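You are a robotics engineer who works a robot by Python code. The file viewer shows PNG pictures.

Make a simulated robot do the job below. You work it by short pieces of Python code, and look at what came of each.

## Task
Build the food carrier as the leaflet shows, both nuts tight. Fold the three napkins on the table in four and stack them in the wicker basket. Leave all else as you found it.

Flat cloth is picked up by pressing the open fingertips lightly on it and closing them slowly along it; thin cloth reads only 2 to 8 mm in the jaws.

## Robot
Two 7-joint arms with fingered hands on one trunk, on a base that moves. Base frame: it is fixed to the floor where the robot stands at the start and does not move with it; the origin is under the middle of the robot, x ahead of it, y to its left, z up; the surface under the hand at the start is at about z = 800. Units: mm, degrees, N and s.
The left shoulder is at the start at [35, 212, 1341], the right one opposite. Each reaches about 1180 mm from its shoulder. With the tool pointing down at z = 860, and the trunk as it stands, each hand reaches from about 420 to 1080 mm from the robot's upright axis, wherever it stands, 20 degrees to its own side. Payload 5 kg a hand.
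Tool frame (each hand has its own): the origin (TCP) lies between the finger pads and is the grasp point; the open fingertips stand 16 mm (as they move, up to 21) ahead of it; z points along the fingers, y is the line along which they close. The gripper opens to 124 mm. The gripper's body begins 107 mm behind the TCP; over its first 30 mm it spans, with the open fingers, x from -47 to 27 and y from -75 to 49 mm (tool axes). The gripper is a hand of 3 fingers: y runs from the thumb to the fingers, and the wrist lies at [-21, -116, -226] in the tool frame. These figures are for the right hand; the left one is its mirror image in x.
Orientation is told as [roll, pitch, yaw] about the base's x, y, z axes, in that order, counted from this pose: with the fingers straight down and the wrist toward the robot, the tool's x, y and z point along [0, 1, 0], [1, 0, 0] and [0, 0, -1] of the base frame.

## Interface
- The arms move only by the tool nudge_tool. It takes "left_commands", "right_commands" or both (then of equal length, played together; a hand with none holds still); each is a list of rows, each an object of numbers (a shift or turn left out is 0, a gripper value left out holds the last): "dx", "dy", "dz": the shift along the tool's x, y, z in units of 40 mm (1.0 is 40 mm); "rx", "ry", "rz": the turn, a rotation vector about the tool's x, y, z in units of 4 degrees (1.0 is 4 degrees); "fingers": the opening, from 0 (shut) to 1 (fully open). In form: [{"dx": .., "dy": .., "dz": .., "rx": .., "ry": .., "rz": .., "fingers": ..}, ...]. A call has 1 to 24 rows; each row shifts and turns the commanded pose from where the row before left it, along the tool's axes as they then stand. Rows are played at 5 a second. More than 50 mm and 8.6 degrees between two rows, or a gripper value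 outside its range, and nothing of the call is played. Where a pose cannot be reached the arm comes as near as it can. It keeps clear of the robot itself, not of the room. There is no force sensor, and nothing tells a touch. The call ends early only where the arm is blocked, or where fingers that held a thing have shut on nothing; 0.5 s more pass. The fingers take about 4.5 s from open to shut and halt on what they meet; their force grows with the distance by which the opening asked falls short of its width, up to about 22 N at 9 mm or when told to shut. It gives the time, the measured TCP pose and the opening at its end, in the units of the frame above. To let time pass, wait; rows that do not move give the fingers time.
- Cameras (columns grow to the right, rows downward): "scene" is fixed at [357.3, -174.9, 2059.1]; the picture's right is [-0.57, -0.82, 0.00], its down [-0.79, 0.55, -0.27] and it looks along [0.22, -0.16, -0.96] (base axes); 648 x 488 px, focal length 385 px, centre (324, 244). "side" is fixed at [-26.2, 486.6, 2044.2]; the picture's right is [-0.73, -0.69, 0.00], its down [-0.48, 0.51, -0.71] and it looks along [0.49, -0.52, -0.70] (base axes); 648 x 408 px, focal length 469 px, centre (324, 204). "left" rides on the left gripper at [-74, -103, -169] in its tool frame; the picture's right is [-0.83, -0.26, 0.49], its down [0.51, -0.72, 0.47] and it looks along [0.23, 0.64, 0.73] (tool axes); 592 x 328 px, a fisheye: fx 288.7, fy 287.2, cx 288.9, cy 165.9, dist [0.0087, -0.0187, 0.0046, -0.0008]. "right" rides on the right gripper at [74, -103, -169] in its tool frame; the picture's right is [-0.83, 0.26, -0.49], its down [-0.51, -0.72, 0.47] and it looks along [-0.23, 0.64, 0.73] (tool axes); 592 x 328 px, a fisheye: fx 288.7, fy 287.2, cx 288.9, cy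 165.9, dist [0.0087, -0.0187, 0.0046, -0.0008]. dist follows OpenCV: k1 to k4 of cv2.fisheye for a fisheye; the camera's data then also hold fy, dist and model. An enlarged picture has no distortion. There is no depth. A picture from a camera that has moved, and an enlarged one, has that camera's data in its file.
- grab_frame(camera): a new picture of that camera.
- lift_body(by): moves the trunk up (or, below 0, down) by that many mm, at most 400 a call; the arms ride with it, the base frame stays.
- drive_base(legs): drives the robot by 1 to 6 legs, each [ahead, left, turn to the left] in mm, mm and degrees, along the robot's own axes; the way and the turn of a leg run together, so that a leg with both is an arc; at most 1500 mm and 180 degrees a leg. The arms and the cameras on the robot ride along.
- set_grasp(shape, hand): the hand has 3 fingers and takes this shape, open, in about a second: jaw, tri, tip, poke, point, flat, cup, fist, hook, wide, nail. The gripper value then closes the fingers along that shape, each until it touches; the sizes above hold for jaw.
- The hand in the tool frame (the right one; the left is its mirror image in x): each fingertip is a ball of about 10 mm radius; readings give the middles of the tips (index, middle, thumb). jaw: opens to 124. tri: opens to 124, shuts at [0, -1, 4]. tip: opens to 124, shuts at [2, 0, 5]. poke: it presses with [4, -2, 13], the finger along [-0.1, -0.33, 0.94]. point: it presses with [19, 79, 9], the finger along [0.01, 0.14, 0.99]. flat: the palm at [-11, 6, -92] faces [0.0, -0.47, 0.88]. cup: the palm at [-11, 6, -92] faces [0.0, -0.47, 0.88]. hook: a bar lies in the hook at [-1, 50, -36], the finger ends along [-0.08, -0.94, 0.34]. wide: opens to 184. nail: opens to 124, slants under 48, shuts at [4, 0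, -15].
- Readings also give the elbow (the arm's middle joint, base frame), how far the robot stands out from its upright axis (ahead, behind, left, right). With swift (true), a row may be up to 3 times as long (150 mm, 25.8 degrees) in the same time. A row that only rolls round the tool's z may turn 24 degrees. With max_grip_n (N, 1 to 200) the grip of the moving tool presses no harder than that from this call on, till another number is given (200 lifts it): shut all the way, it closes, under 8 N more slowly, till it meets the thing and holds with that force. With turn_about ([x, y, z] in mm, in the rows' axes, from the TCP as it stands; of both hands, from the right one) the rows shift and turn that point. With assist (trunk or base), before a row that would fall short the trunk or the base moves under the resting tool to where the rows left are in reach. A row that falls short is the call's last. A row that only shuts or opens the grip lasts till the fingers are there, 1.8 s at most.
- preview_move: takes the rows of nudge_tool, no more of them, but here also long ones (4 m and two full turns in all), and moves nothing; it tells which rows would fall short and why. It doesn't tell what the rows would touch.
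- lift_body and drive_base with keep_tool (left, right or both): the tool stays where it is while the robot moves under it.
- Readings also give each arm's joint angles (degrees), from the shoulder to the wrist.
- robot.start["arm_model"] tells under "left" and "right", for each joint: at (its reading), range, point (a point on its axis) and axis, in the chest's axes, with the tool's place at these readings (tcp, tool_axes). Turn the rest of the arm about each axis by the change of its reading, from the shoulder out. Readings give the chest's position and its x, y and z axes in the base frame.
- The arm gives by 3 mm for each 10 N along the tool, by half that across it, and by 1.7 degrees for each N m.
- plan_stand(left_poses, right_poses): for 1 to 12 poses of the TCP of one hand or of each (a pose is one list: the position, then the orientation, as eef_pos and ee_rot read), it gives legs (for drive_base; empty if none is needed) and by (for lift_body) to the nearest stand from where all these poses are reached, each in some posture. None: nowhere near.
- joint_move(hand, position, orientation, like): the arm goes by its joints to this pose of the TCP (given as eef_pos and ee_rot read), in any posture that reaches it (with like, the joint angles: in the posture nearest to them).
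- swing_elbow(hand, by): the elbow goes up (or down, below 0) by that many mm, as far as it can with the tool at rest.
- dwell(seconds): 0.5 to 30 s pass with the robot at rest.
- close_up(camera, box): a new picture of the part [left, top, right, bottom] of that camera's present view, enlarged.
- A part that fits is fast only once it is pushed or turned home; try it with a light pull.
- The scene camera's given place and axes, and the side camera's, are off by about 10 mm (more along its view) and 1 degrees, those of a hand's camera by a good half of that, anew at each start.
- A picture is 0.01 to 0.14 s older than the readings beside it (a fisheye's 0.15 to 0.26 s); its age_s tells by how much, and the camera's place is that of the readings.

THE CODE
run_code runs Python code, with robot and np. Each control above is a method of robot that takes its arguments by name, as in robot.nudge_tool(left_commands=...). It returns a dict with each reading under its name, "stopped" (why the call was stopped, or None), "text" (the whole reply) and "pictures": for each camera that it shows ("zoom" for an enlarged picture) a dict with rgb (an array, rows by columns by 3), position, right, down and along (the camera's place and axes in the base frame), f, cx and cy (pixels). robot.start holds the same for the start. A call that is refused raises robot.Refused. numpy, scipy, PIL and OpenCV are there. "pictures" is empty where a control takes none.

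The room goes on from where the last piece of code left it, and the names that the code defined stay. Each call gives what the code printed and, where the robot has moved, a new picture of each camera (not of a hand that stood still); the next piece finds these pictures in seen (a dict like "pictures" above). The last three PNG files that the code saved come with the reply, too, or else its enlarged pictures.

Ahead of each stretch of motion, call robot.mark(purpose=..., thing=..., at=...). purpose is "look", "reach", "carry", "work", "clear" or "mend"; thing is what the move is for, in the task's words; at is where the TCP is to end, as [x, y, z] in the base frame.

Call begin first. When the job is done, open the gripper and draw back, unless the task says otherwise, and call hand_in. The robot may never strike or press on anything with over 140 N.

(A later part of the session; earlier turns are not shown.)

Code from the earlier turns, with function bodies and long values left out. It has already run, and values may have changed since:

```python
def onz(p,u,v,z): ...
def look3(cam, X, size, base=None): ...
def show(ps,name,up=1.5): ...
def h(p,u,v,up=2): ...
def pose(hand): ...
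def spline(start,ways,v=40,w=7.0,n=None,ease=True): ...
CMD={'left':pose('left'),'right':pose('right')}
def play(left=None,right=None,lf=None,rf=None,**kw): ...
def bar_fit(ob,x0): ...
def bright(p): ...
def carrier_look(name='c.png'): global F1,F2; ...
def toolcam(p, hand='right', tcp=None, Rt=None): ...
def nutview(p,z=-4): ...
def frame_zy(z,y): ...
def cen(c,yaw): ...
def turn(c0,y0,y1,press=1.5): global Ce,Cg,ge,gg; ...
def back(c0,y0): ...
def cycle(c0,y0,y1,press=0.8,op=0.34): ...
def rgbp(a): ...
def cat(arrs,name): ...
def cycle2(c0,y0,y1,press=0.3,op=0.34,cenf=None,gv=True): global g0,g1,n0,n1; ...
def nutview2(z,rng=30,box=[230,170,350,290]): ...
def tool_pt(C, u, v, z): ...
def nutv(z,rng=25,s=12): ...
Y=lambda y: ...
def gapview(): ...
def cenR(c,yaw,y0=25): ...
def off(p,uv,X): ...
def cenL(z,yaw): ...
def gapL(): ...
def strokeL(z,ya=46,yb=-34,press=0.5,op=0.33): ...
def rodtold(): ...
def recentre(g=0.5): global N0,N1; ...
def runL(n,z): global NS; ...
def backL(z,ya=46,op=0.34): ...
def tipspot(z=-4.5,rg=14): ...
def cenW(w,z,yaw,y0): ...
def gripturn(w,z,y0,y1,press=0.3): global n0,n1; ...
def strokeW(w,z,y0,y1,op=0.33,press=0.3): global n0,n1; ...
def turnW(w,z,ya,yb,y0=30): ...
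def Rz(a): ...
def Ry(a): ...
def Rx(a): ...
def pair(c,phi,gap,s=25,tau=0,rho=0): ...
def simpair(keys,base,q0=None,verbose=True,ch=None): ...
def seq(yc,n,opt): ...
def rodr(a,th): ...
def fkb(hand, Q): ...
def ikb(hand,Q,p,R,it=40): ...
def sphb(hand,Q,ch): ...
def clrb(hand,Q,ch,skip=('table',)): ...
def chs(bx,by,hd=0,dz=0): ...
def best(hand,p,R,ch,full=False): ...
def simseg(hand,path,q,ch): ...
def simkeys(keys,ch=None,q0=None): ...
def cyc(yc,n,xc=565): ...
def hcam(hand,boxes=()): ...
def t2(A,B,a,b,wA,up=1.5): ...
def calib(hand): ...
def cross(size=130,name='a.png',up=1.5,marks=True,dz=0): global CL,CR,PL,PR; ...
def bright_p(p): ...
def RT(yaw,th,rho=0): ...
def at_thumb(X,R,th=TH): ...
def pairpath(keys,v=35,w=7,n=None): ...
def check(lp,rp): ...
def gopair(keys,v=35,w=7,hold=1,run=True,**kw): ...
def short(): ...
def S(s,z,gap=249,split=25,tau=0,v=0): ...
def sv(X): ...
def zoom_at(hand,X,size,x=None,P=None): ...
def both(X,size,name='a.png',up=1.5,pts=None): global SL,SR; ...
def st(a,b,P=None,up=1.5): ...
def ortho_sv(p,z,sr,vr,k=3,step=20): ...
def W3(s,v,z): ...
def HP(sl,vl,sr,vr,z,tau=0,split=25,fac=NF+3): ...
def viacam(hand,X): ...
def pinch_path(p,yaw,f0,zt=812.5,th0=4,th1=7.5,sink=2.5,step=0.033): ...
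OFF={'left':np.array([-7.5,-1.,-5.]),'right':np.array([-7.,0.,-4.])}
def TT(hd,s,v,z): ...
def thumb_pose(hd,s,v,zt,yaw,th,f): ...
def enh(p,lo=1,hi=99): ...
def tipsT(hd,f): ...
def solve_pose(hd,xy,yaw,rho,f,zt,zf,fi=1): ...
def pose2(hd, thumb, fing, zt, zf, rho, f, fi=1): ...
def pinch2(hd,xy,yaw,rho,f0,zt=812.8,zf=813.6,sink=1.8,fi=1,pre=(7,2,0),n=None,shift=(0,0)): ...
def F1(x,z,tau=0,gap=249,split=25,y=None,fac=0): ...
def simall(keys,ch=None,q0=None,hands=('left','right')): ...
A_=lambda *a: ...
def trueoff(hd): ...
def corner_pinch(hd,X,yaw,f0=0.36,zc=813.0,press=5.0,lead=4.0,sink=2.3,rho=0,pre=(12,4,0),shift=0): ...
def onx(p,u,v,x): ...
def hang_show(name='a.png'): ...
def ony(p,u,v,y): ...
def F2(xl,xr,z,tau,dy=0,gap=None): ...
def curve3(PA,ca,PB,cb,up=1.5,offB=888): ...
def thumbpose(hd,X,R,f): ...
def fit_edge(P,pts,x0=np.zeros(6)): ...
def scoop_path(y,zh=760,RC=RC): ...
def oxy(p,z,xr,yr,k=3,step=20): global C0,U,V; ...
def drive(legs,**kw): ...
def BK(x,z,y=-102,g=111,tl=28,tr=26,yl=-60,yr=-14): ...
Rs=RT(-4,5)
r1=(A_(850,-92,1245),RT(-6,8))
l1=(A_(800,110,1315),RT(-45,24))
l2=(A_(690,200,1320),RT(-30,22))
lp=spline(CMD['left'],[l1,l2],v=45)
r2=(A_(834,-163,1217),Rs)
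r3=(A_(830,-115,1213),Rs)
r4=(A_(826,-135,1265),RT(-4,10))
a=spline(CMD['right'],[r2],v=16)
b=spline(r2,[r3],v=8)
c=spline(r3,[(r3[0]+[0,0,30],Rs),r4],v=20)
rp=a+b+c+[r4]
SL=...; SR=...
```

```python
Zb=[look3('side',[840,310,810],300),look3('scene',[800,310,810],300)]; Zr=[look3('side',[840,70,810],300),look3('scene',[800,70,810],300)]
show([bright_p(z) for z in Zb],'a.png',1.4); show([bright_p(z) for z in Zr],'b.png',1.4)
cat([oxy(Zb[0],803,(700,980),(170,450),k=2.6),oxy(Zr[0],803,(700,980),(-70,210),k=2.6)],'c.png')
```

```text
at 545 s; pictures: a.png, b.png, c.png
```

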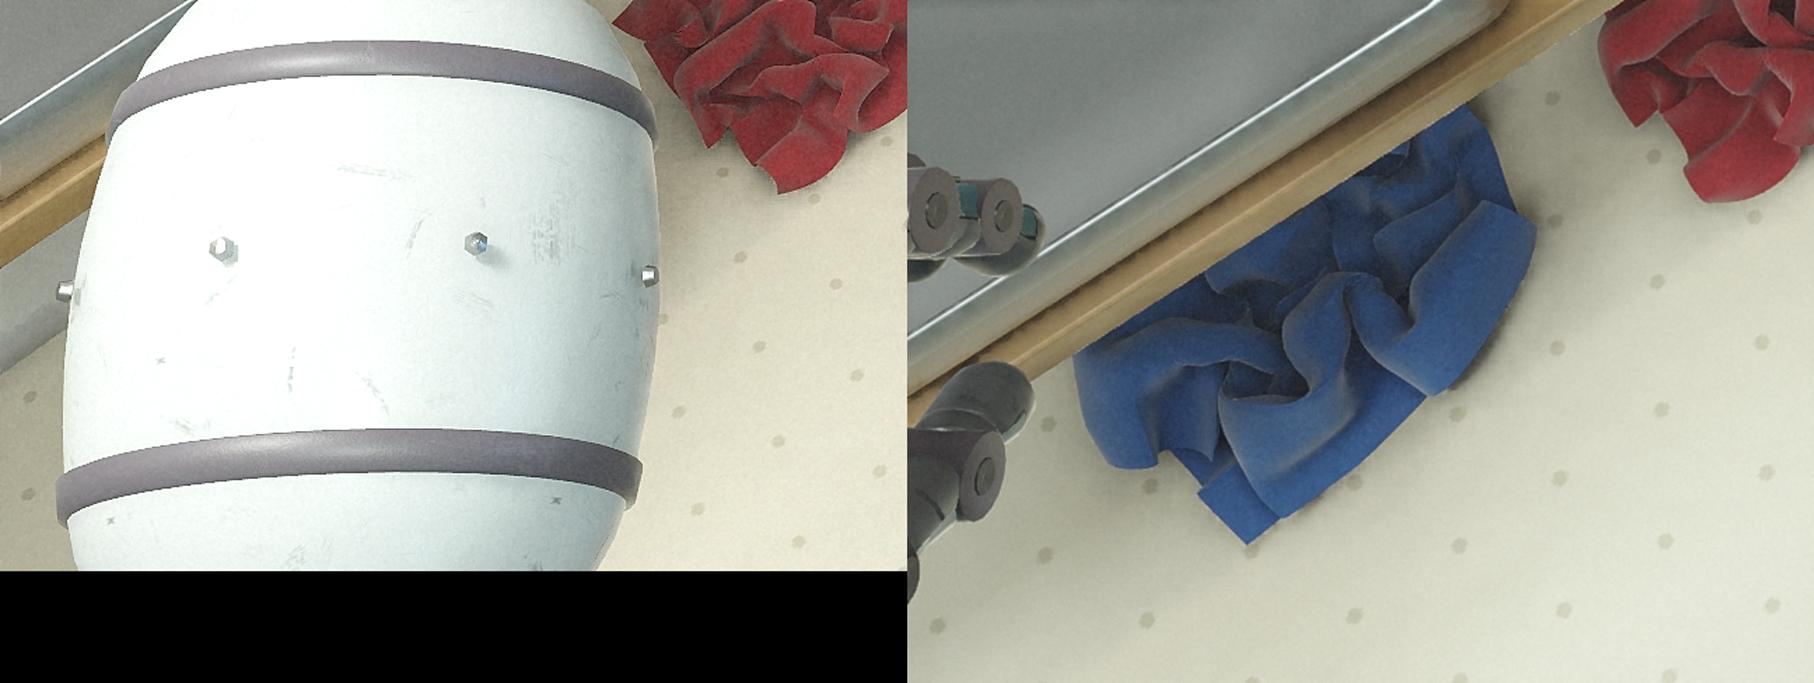

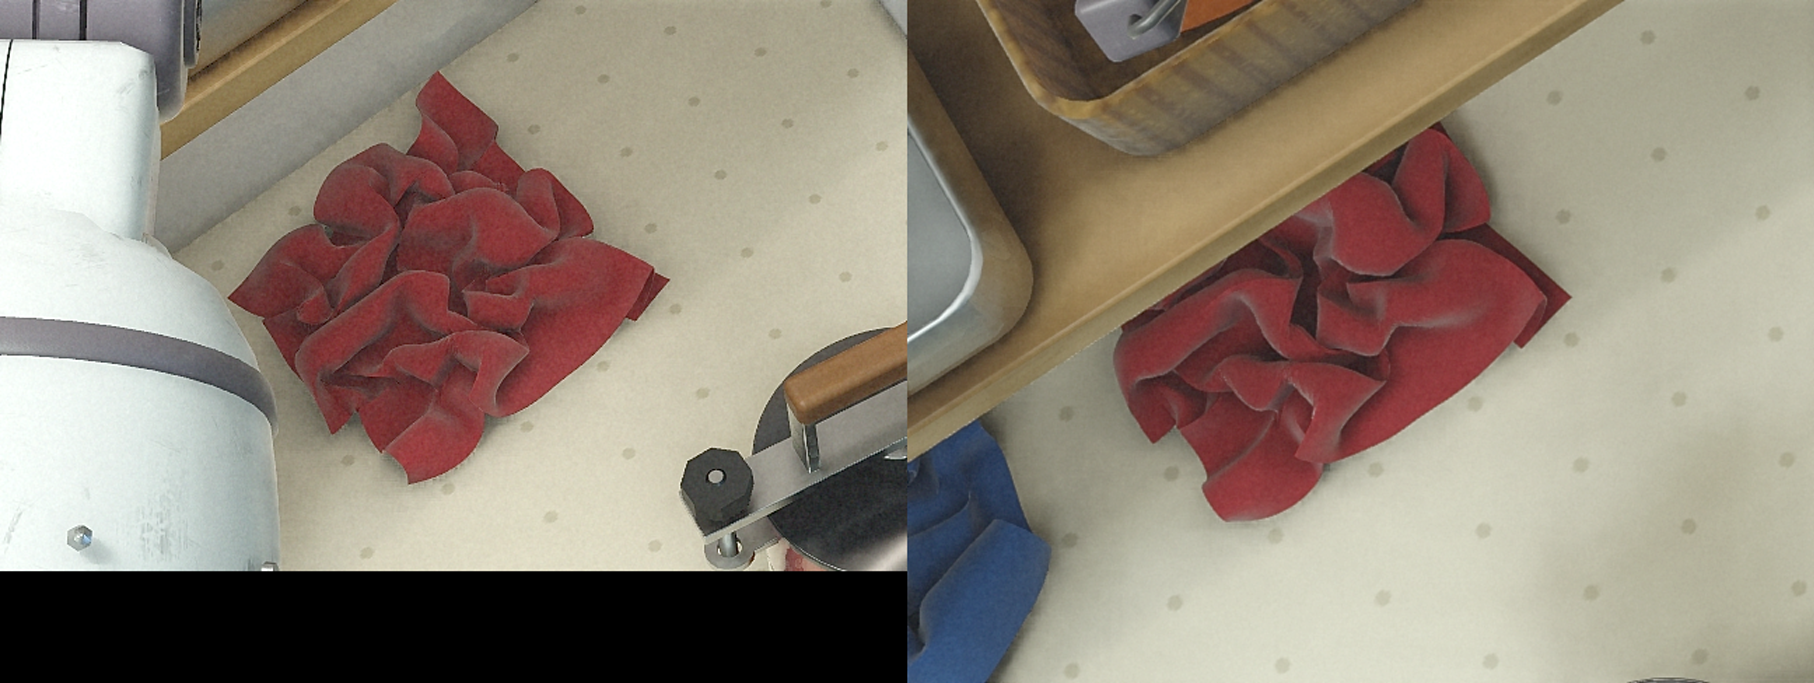

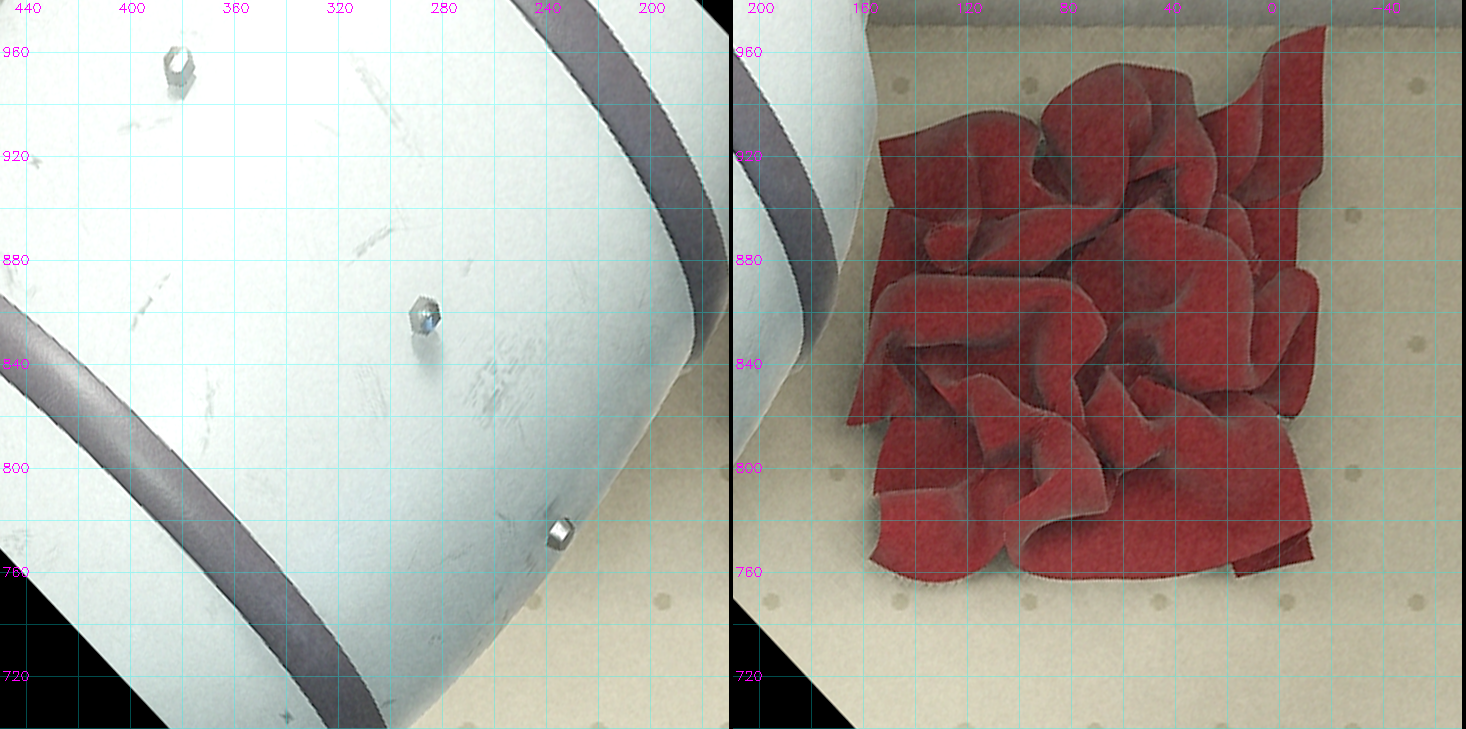

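```python
print(onz(*h(Zb[1],1248-907,543,1.4),801).round(),onz(*h(Zb[1],1199-907,494,1.4),801).round(),onz(*h(Zb[1],1280-907,520,1.4),801).round(),onz(*h(Zb[1],1535-907,230,1.4),810).round())
keys=[('out',(None,(A_(660,-110,1325),RT(5,20)))),('base',(-188,365,0)),
 ('dn',((A_(600,500,1050),RT(-32,12)),(A_(470,290,1130),RT(15,12)))),
 ('hov',((A_(765,372,866),RT(-35,8)),(A_(560,270,905),RT(25,8)))),
 ('pin',((A_(775,362,818),RT(-35,4)),None)),
 ('drag',((A_(600,680,840),RT(-35,4)),(A_(600,400,870),RT(25,4)))),
 ('pin2',(None,(A_(630,410,818),RT(25,4)))),
 ('hang',F1(480,1112,5,y=570))]
q=simall(keys)
```

```text
[754. 392. 801.] [785. 401. 801.] [755. 377. 801.] [799. 224. 810.]
l base    (-188, 365, 0) clr 113 upshelf [ 503.  565. 1319.]
l dn      err   0 clr   92 shelf   @8/9 mg  32 j4 q [87, 55, -76, 96, 70, -42, 12] E [115, 860, 1253]
l hov     err   0 clr   43 shelf   @7/8 mg  43 j2 q [83, 20, -77, 46, 84, -35, -18] E [252, 623, 1171]
l pin     err   0 clr   52 shelf   @0/2 mg  26 j4 q [82, 11, -75, 28, 89, -37, -30] E [265, 546, 1162]
l drag    err   0 clr   67 shelf   @0/11 mg  32 j4 q [72, 54, -73, 71, 96, -37, -31] E [88, 857, 1182]
l hang    err   0 clr  151 shelf   @3/9 mg  37 j4 q [87, 77, -70, 107, 81, -52, 5] E [-37, 947, 1308]
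r out     err   0 clr   65 upshelf @0/6 mg  22 j4 q [129, 40, -96, 122, 54, -77, 83] E [373, -578, 1494]
r base    (-188, 365, 0) clr 125 upshelf [ 472.  255. 1325.]
r dn      err   0 clr  230 nutL    @5/6 mg  21 j4 q [115, 38, -103, 120, 44, -66, 82] E [222, -197, 1403]
r hov     err   0 clr   40 nutL    @7/8 mg  24 j4 q [100, 33, -111, 97, 36, -40, 71] E [242, -166, 1292]
r drag    err   0 clr   51 nutL    @0/5 mg  35 j3 q [98, 15, -112, 79, 46, -40, 67] E [291, -25, 1270]
r pin2    err   0 clr   54 nutL    @2/3 mg  33 j2 q [94, 10, -113, 67, 48, -35, 63] E [291, 14, 1236]
r hang    err   0 clr   65 nutL    @0/10 mg  34 j2 q [116, 18, -104, 104, 56, -62, 74] E [285, -48, 1422]
at 545 s; pictures: none, as the robot has not moved
```

```python
robot.mark(purpose='clear',thing='orange napkin',at=[650,-100,1320])
rp=spline(CMD['right'],[(A_(790,-130,1305),RT(-2,14)),(A_(650,-100,1320),RT(8,18))],v=45)
if check(None,rp): play(right=rp)
robot.mark(purpose='reach',thing='blue napkin',at=[760,375,872])
drive([[-156,364,0]])
kl=[(A_(585,510,1080),RT(-33,14)),(A_(680,430,920),RT(-36,10)),(A_(762,378,872),RT(-38,8))]
kr=[(A_(500,300,1140),RT(15,12)),(A_(540,300,975),RT(20,10)),(A_(575,310,925),RT(22,10))]
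gopair(list(zip(kl,kr)),v=45,lf=0.3,rf=0.34,hold=2)
PL=calib('left'); PR=calib('right'); print(trueoff('left'),trueoff('right'))
both([790,340,810],230)
cat([oxy(SL,802,(720,900),(200,430),k=3.6),oxy(SR,802,(720,900),(200,430),k=3.6)],'b.png')
```

```text
R err   0 clr   51 upshelf @1/6 mg  22 j4 q [129, 40, -95, 122, 56, -76, 81] E [374, -578, 1493]
drive None [-23.9 -87.7   0.3] -> [-176.5, 278.8, 0.0]
rows 14
L err   0 clr   37 shelf   @13/14 mg  31 j4 q [82, 26, -79, 56, 83, -35, -14] E [269, 669, 1175]
R err   0 clr   81 nutL    @13/14 mg  22 j4 q [100, 31, -110, 100, 31, -47, 78] E [282, -148, 1290]
l [761.4, 377.7, 872.5] [0.2, -8.0, -37.9] w 35.0 E [ 267.  669. 1173.] tips [[-9.0, 28.5, 4.9], [14.9, 27.4, 5.2], [-0.9, -29.0, 3.4]] | cmd [762. 378. 872.]
r [575.1, 309.1, 925.4] [0.1, -10.2, 22.0] w 39.4 E [ 281. -149. 1288.] tips [[9.2, 31.1, 5.5], [-16.1, 31.5, 5.7], [0.3, -32.1, 4.2]] | cmd [575. 310. 925.]
t 555.1
left pnp [-1.2 -0.7 -4.5  0.4  0.2 -0.3] 16 0.54
right pnp [-7.1 -0.6 -0.2 -0.9  0.7  0.2] 69 0.54
[-7.64 -0.66 -4.97] [-4.82  0.4  -6.92]
at 555 s; pictures: scene, right, left, side, a.png, b.png
```

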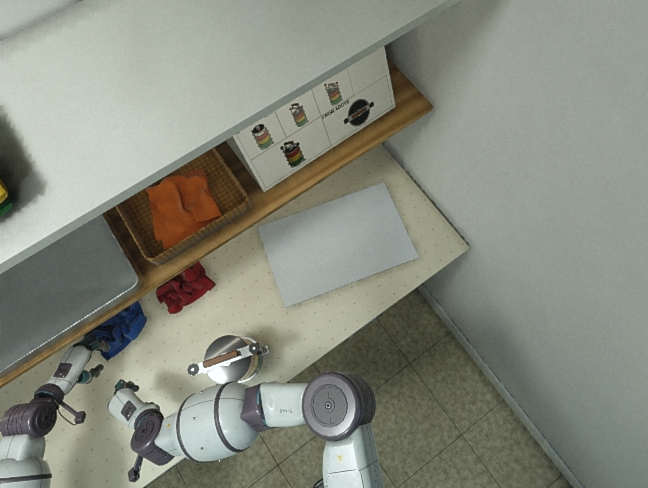

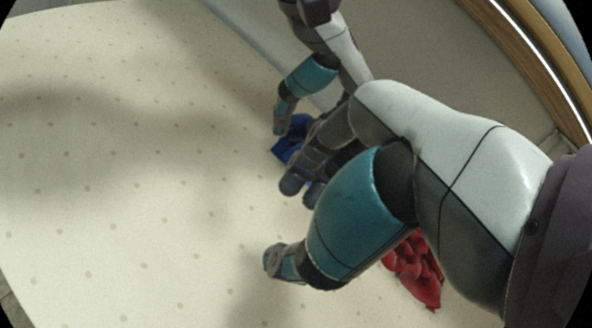

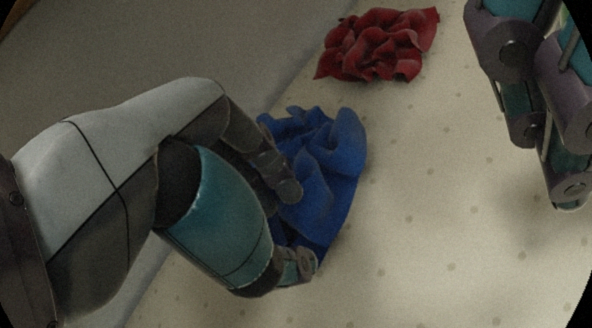

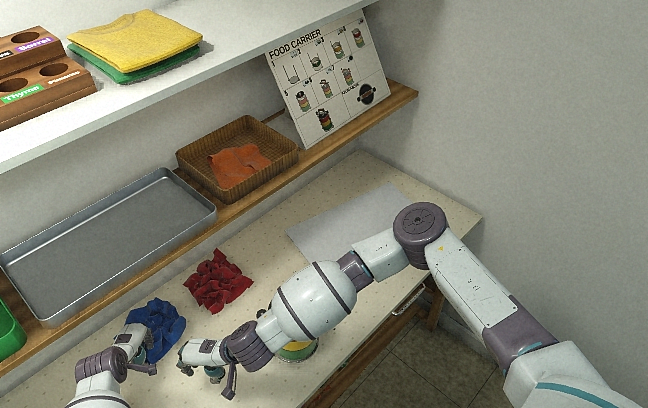

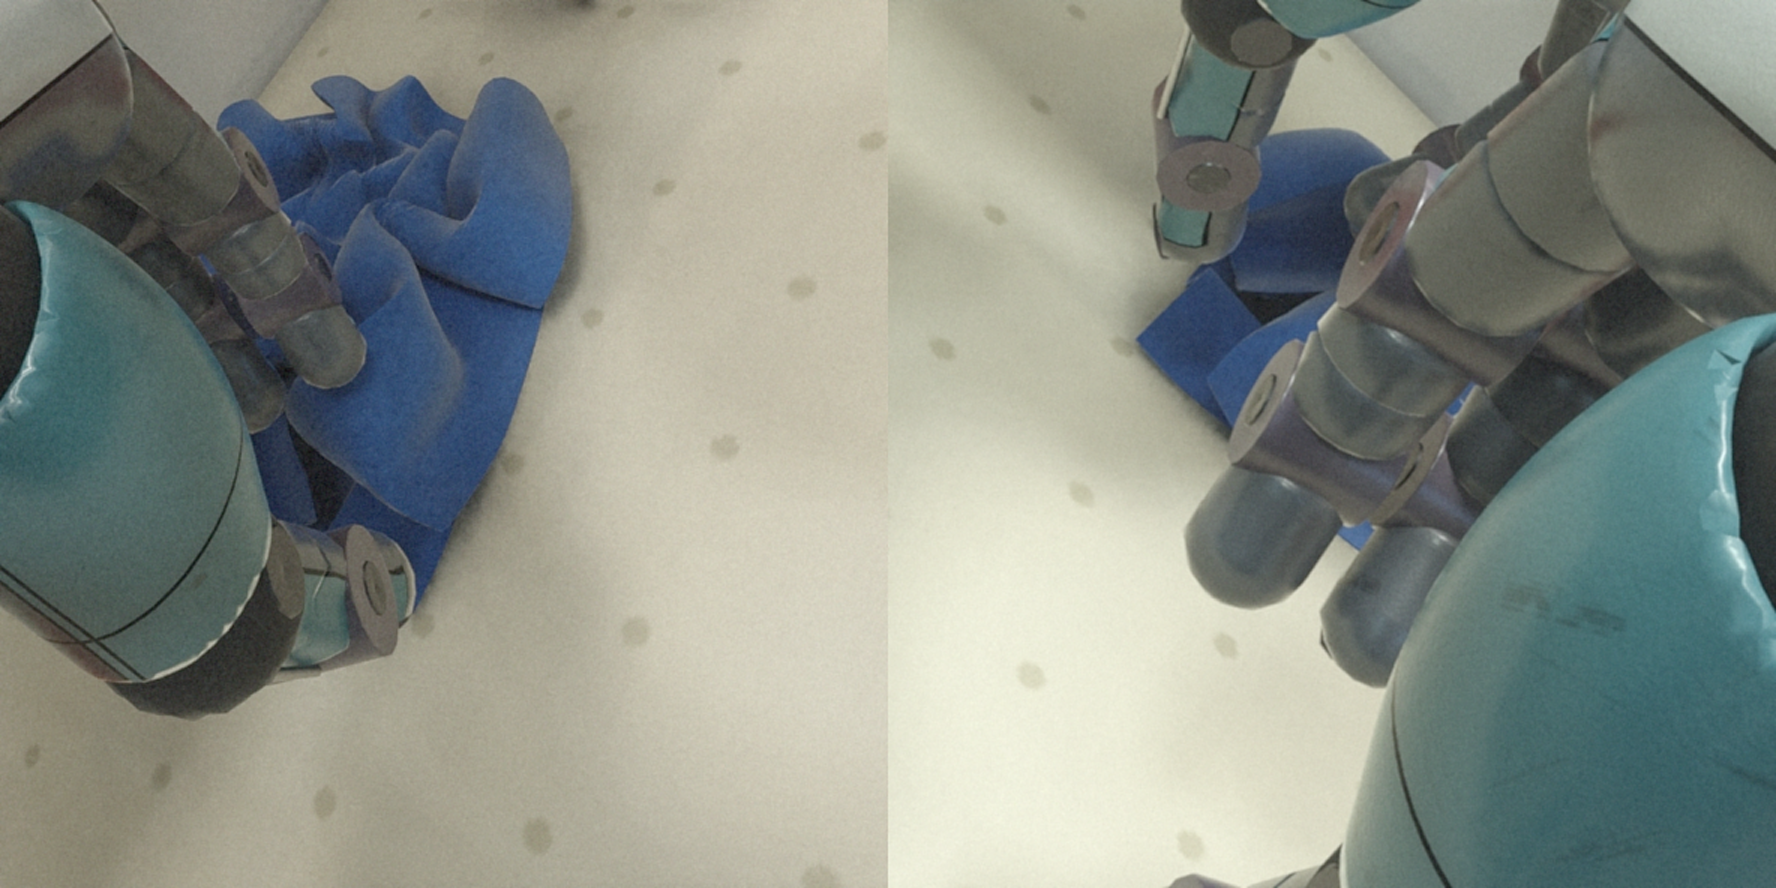

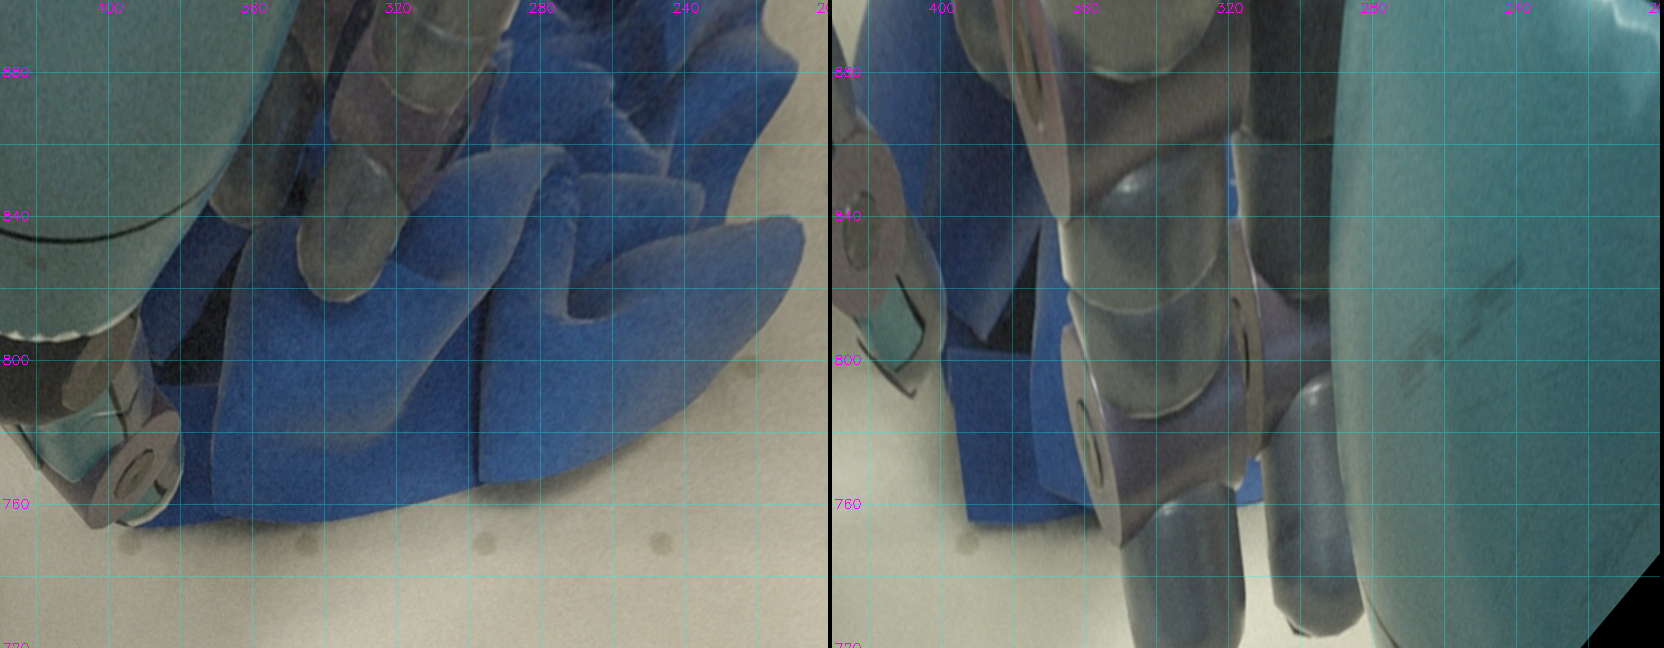

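```python
OFF['left']=trueoff('left')
f=0.36; Rd=RT(-40,21)
def TP(hd,x,y,z,R,f): return thumbpose(hd,(x,y,z),R,f)
k0=TP('left',762,386,832,Rd,f); k1=TP('left',762,386,807,Rd,f); k2=TP('left',722,450,807,Rd,f)
a=spline(CMD['left'],[k0,k1],v=14,w=5); b=spline(k1,[k2],v=10)
robot.mark(purpose='work',thing='blue napkin',at=k2[0].tolist())
if check(a+b,None):
    r=play(left=a+[k1]+b+[k2],lf=f); short()
    PL=calib('left'); both([760,400,810],220)
    z=look3('scene',[760,370,805],260)
    cat([oxy(SL,802,(680,880),(280,500),k=3.6),oxy(z,802,(680,880),(280,500),k=3.6)],'b.png')
```

```text
L err   0 clr   40 shelf   @0/15 mg  43 j4 q [70, 30, -66, 57, 98, -25, -43] E [215, 706, 1108]
l [752.2, 429.5, 831.6] [0.1, -21.2, -40.0] w 45.2 E [ 214.  706. 1107.] tips [[-9.2, 32.7, 5.5], [14.5, 32.0, 5.4], [-0.2, -32.1, 3.4]] | cmd [752.3 431.7 827.9]
r [574.3, 309.3, 925.6] [0.1, -10.2, 22.0] w 39.4 E [ 281. -149. 1288.] tips [[9.2, 31.1, 5.5], [-16.1, 31.5, 5.7], [0.3, -32.1, 4.2]] | cmd [575. 310. 925.]
t 558.8
left pnp [-1.6 -2.3 -3.4  0.4  0.1 -0.3] 25 0.54
at 559 s; pictures: scene, left, side, a.png, b.png
```

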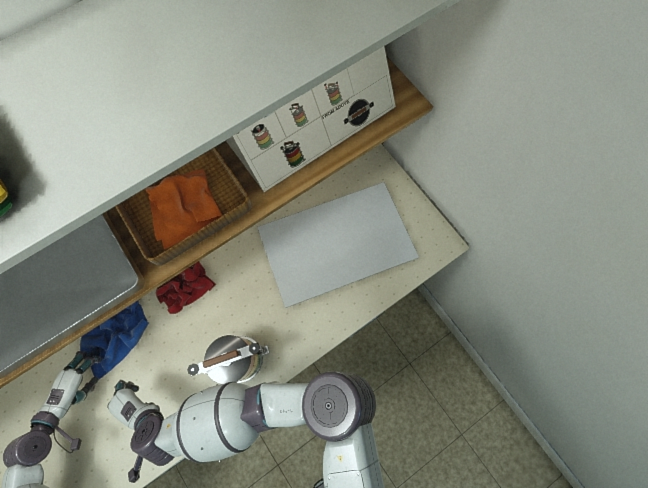

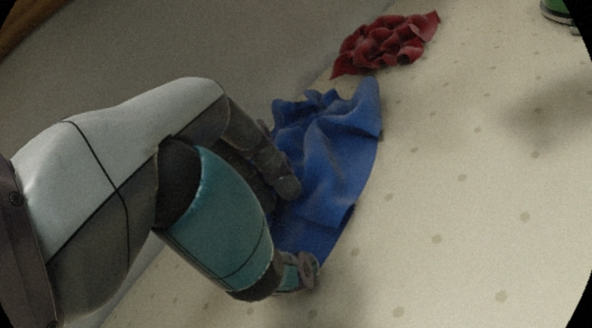

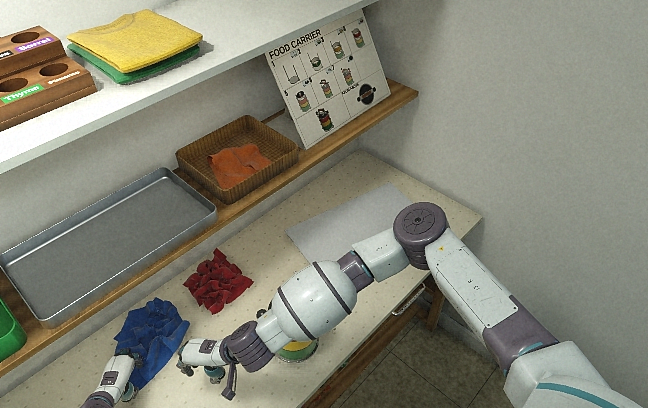

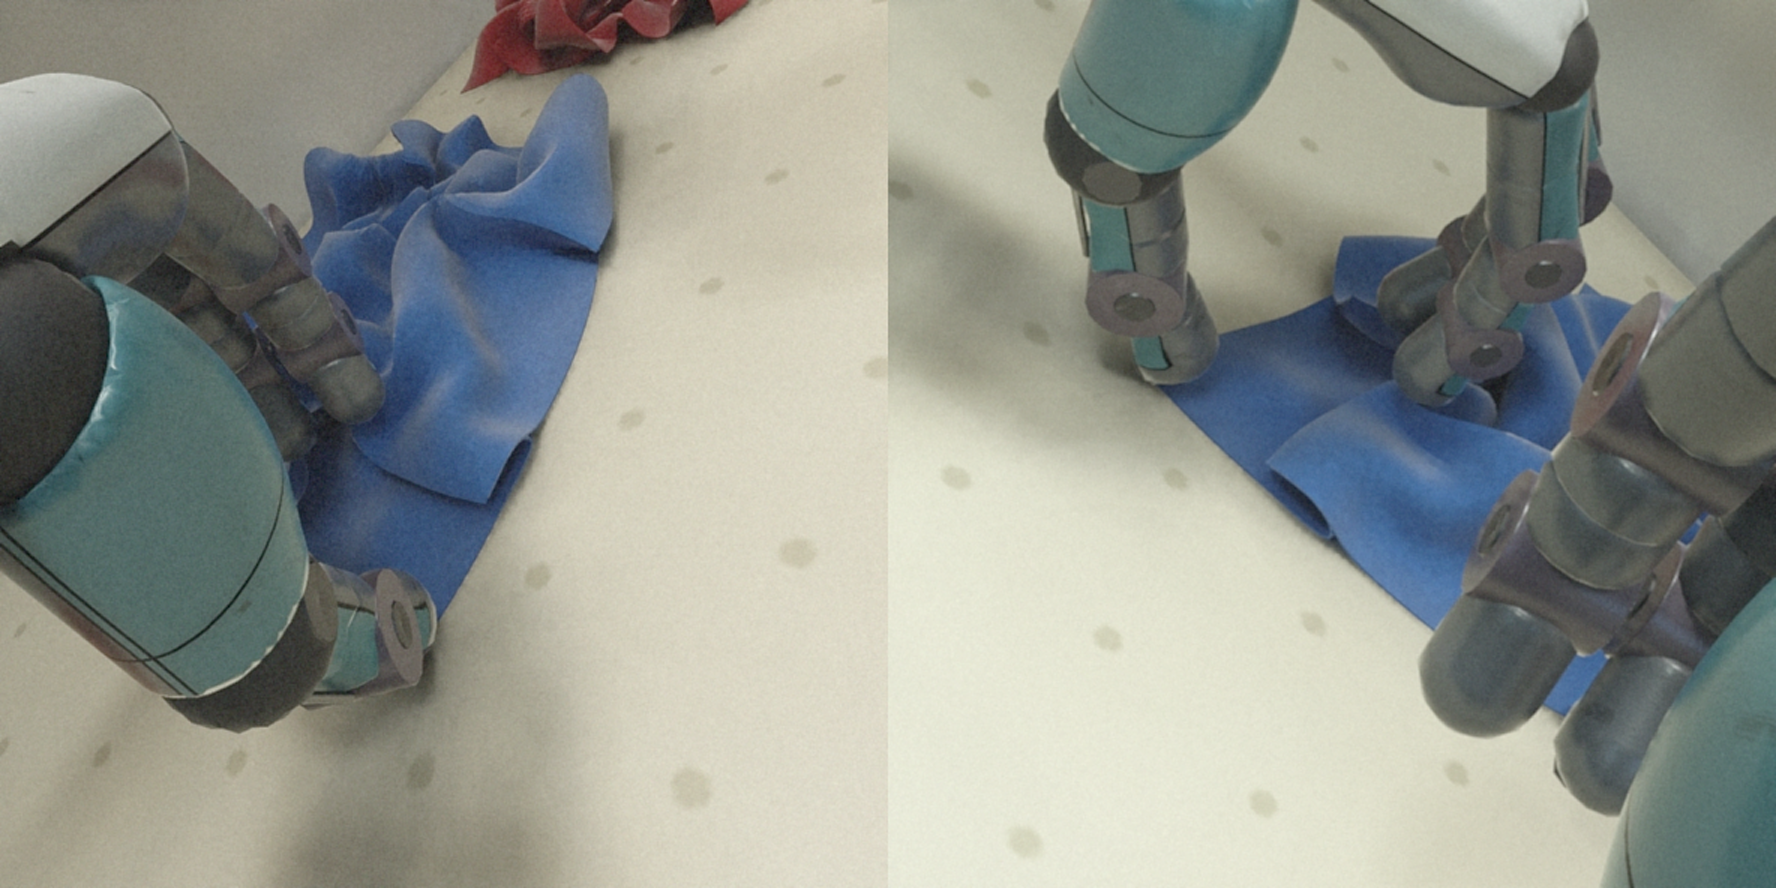

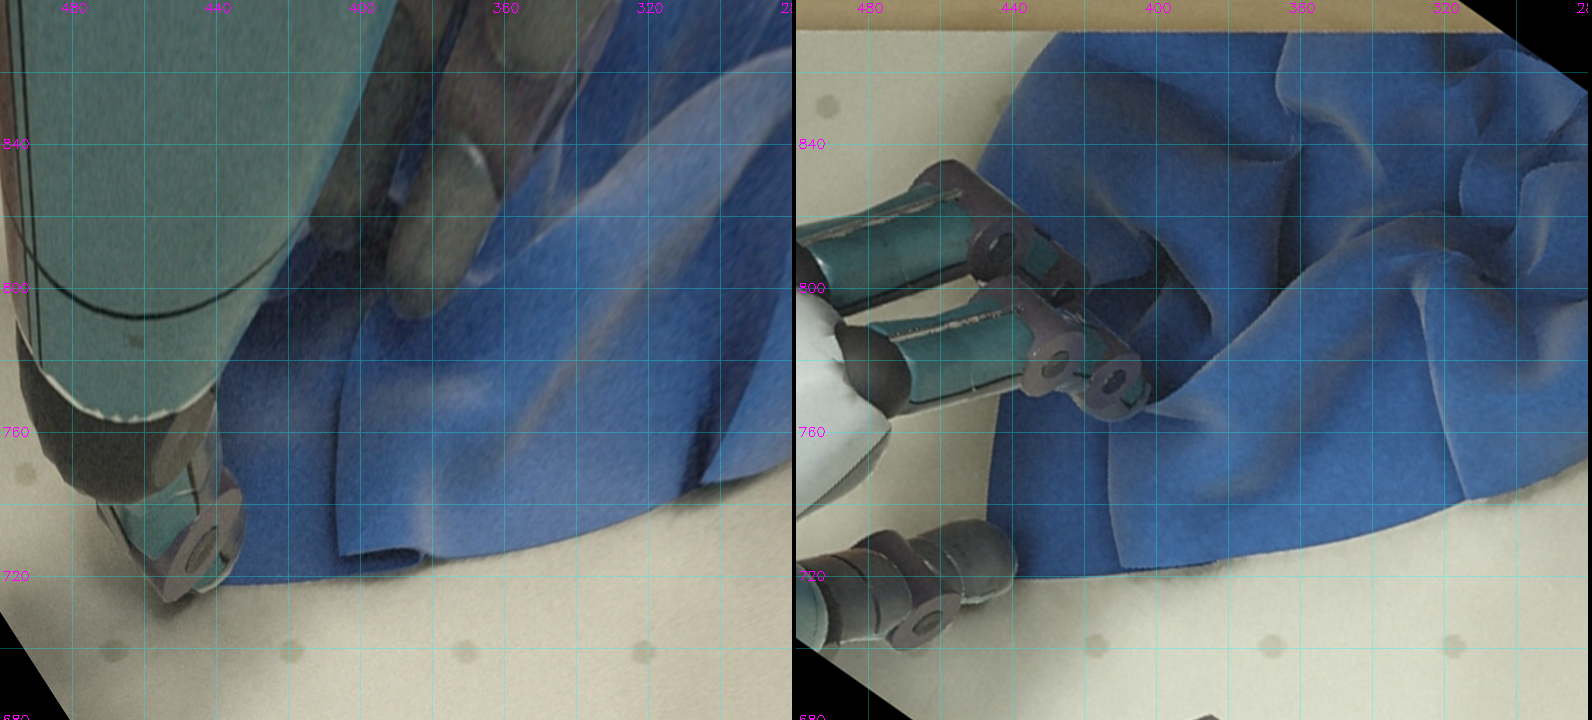

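```python
OFF['left']=trueoff('left'); print(OFF['left'])
lp,lf=corner_pinch('left',(725,440),-20,f0=0.29,zc=811.7,press=5.8,lead=0.3,sink=1.8,pre=(11,4,0))
k0=(CMD['left'][0]+[0,0,9],CMD['left'][1])
a=[k0]+spline(k0,[lp[0]],v=20,w=7)
robot.mark(purpose='reach',thing='blue napkin',at=lp[-1][0].tolist())
if check(a+lp[1:],None):
    r=play(left=a+lp[1:]+[lp[-1]]*4,lf=[None,0.29]+[None]*(len(a)-3)+lf); short()
    both(pose('left')[0],130)
```

```text
[-7.87 -2.64 -4.77]
L err   0 clr   63 shelf   @6/14 mg  48 j2 q [81, 25, -83, 53, 66, -37, 13] E [266, 663, 1166]
l [759.6, 433.4, 818.2] [0.1, -1.5, -19.9] w 7.8 E [ 265.  668. 1164.] tips [[-9.4, 10.3, 3.6], [15.9, 8.6, 1.9], [0.5, -0.6, -0.8]] | cmd [760.  432.8 813.6]
r [574.3, 309.7, 925.6] [0.0, -10.2, 22.0] w 39.4 E [ 281. -148. 1288.] tips [[9.2, 31.1, 5.5], [-16.1, 31.5, 5.7], [0.3, -32.1, 4.2]] | cmd [575. 310. 925.]
t 562.9
at 563 s; pictures: scene, left, side, a.png
```

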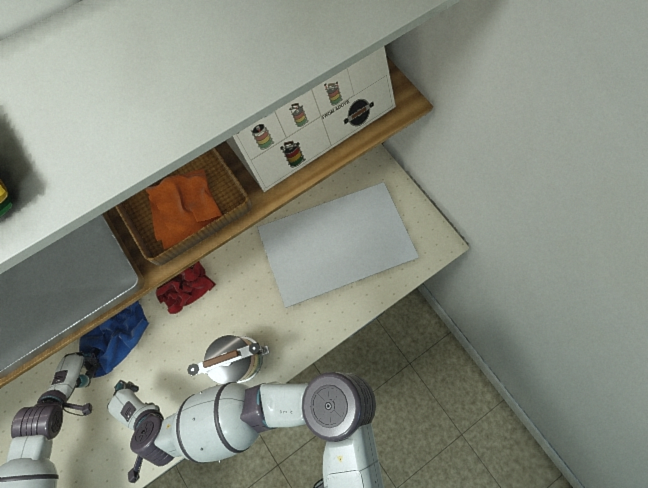

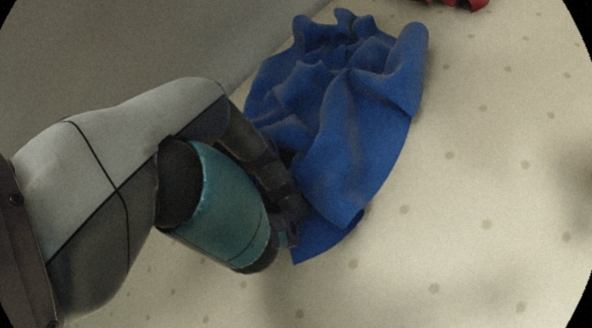

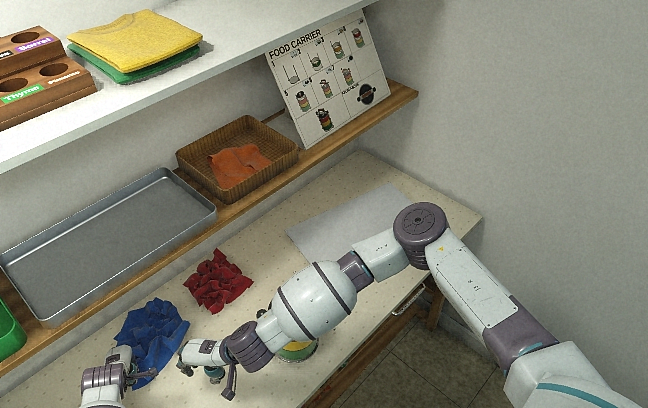

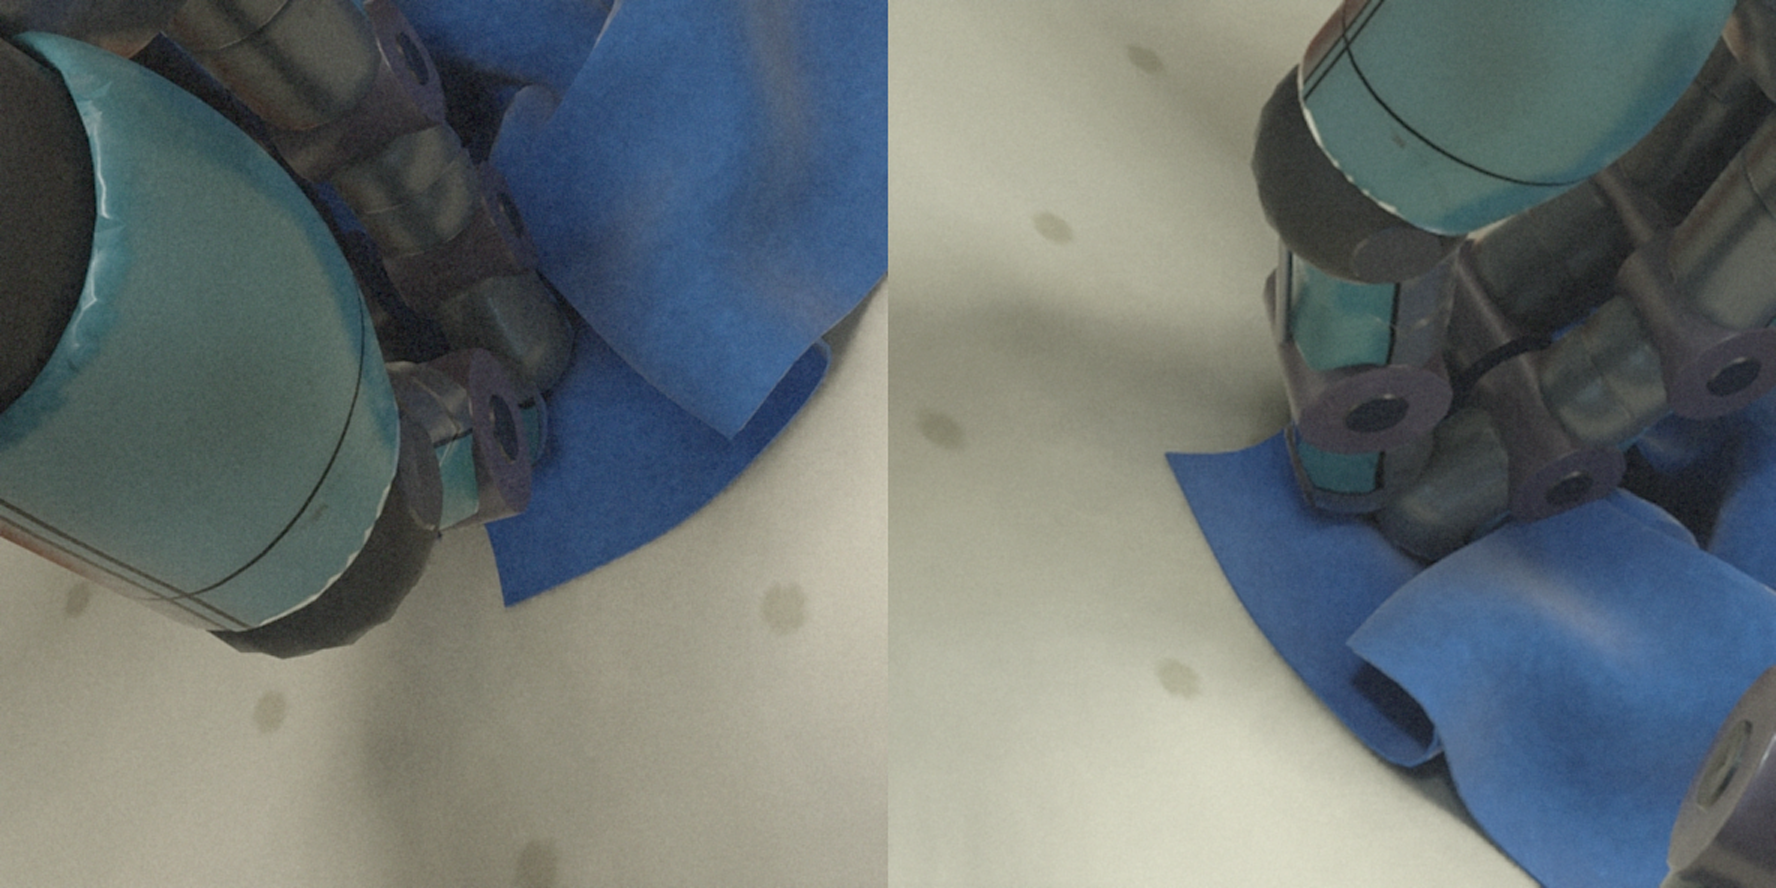

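```python
k0=(CMD['left'][0]+[0,0,12],CMD['left'][1]); k1=TP('left',725,440,826,RT(-18,4),0.42)
robot.mark(purpose='mend',thing='blue napkin',at=k1[0].tolist())
lp=[k0,k0]+spline(k0,[k1],n=5)+[k1]*3
r=play(left=lp,lf=[None,0.42]); short()
PL=calib('left'); print(trueoff('left')); both([755,430,806],140)
z=look3('scene',[760,420,805],200)
cat([oxy(SL,801.5,(700,840),(370,480),k=5,step=10),oxy(SR,801.5,(700,840),(370,480),k=5,step=10),oxy(z,801.5,(700,840),(370,480),k=5,step=10)],'b.png')
```

```text
l [766.6, 431.9, 838.1] [-0.2, -4.1, -18.1] w 51.3 E [ 263.  678. 1172.] tips [[-8.9, 36.0, 5.6], [15.7, 35.7, 4.9], [1.0, -37.4, 4.3]] | cmd [767.7 431.3 837.6]
r [574.8, 309.7, 925.7] [0.0, -10.1, 22.0] w 39.4 E [ 281. -148. 1288.] tips [[9.2, 31.1, 5.5], [-16.1, 31.5, 5.7], [0.3, -32.1, 4.2]] | cmd [575. 310. 925.]
t 566.2
left pnp [-2.7 -0.2 -4.2  0.5  0.1 -0.1] 19 0.68
[-8.12 -1.18 -3.5 ]
at 566 s; pictures: scene, left, side, a.png, b.png
```

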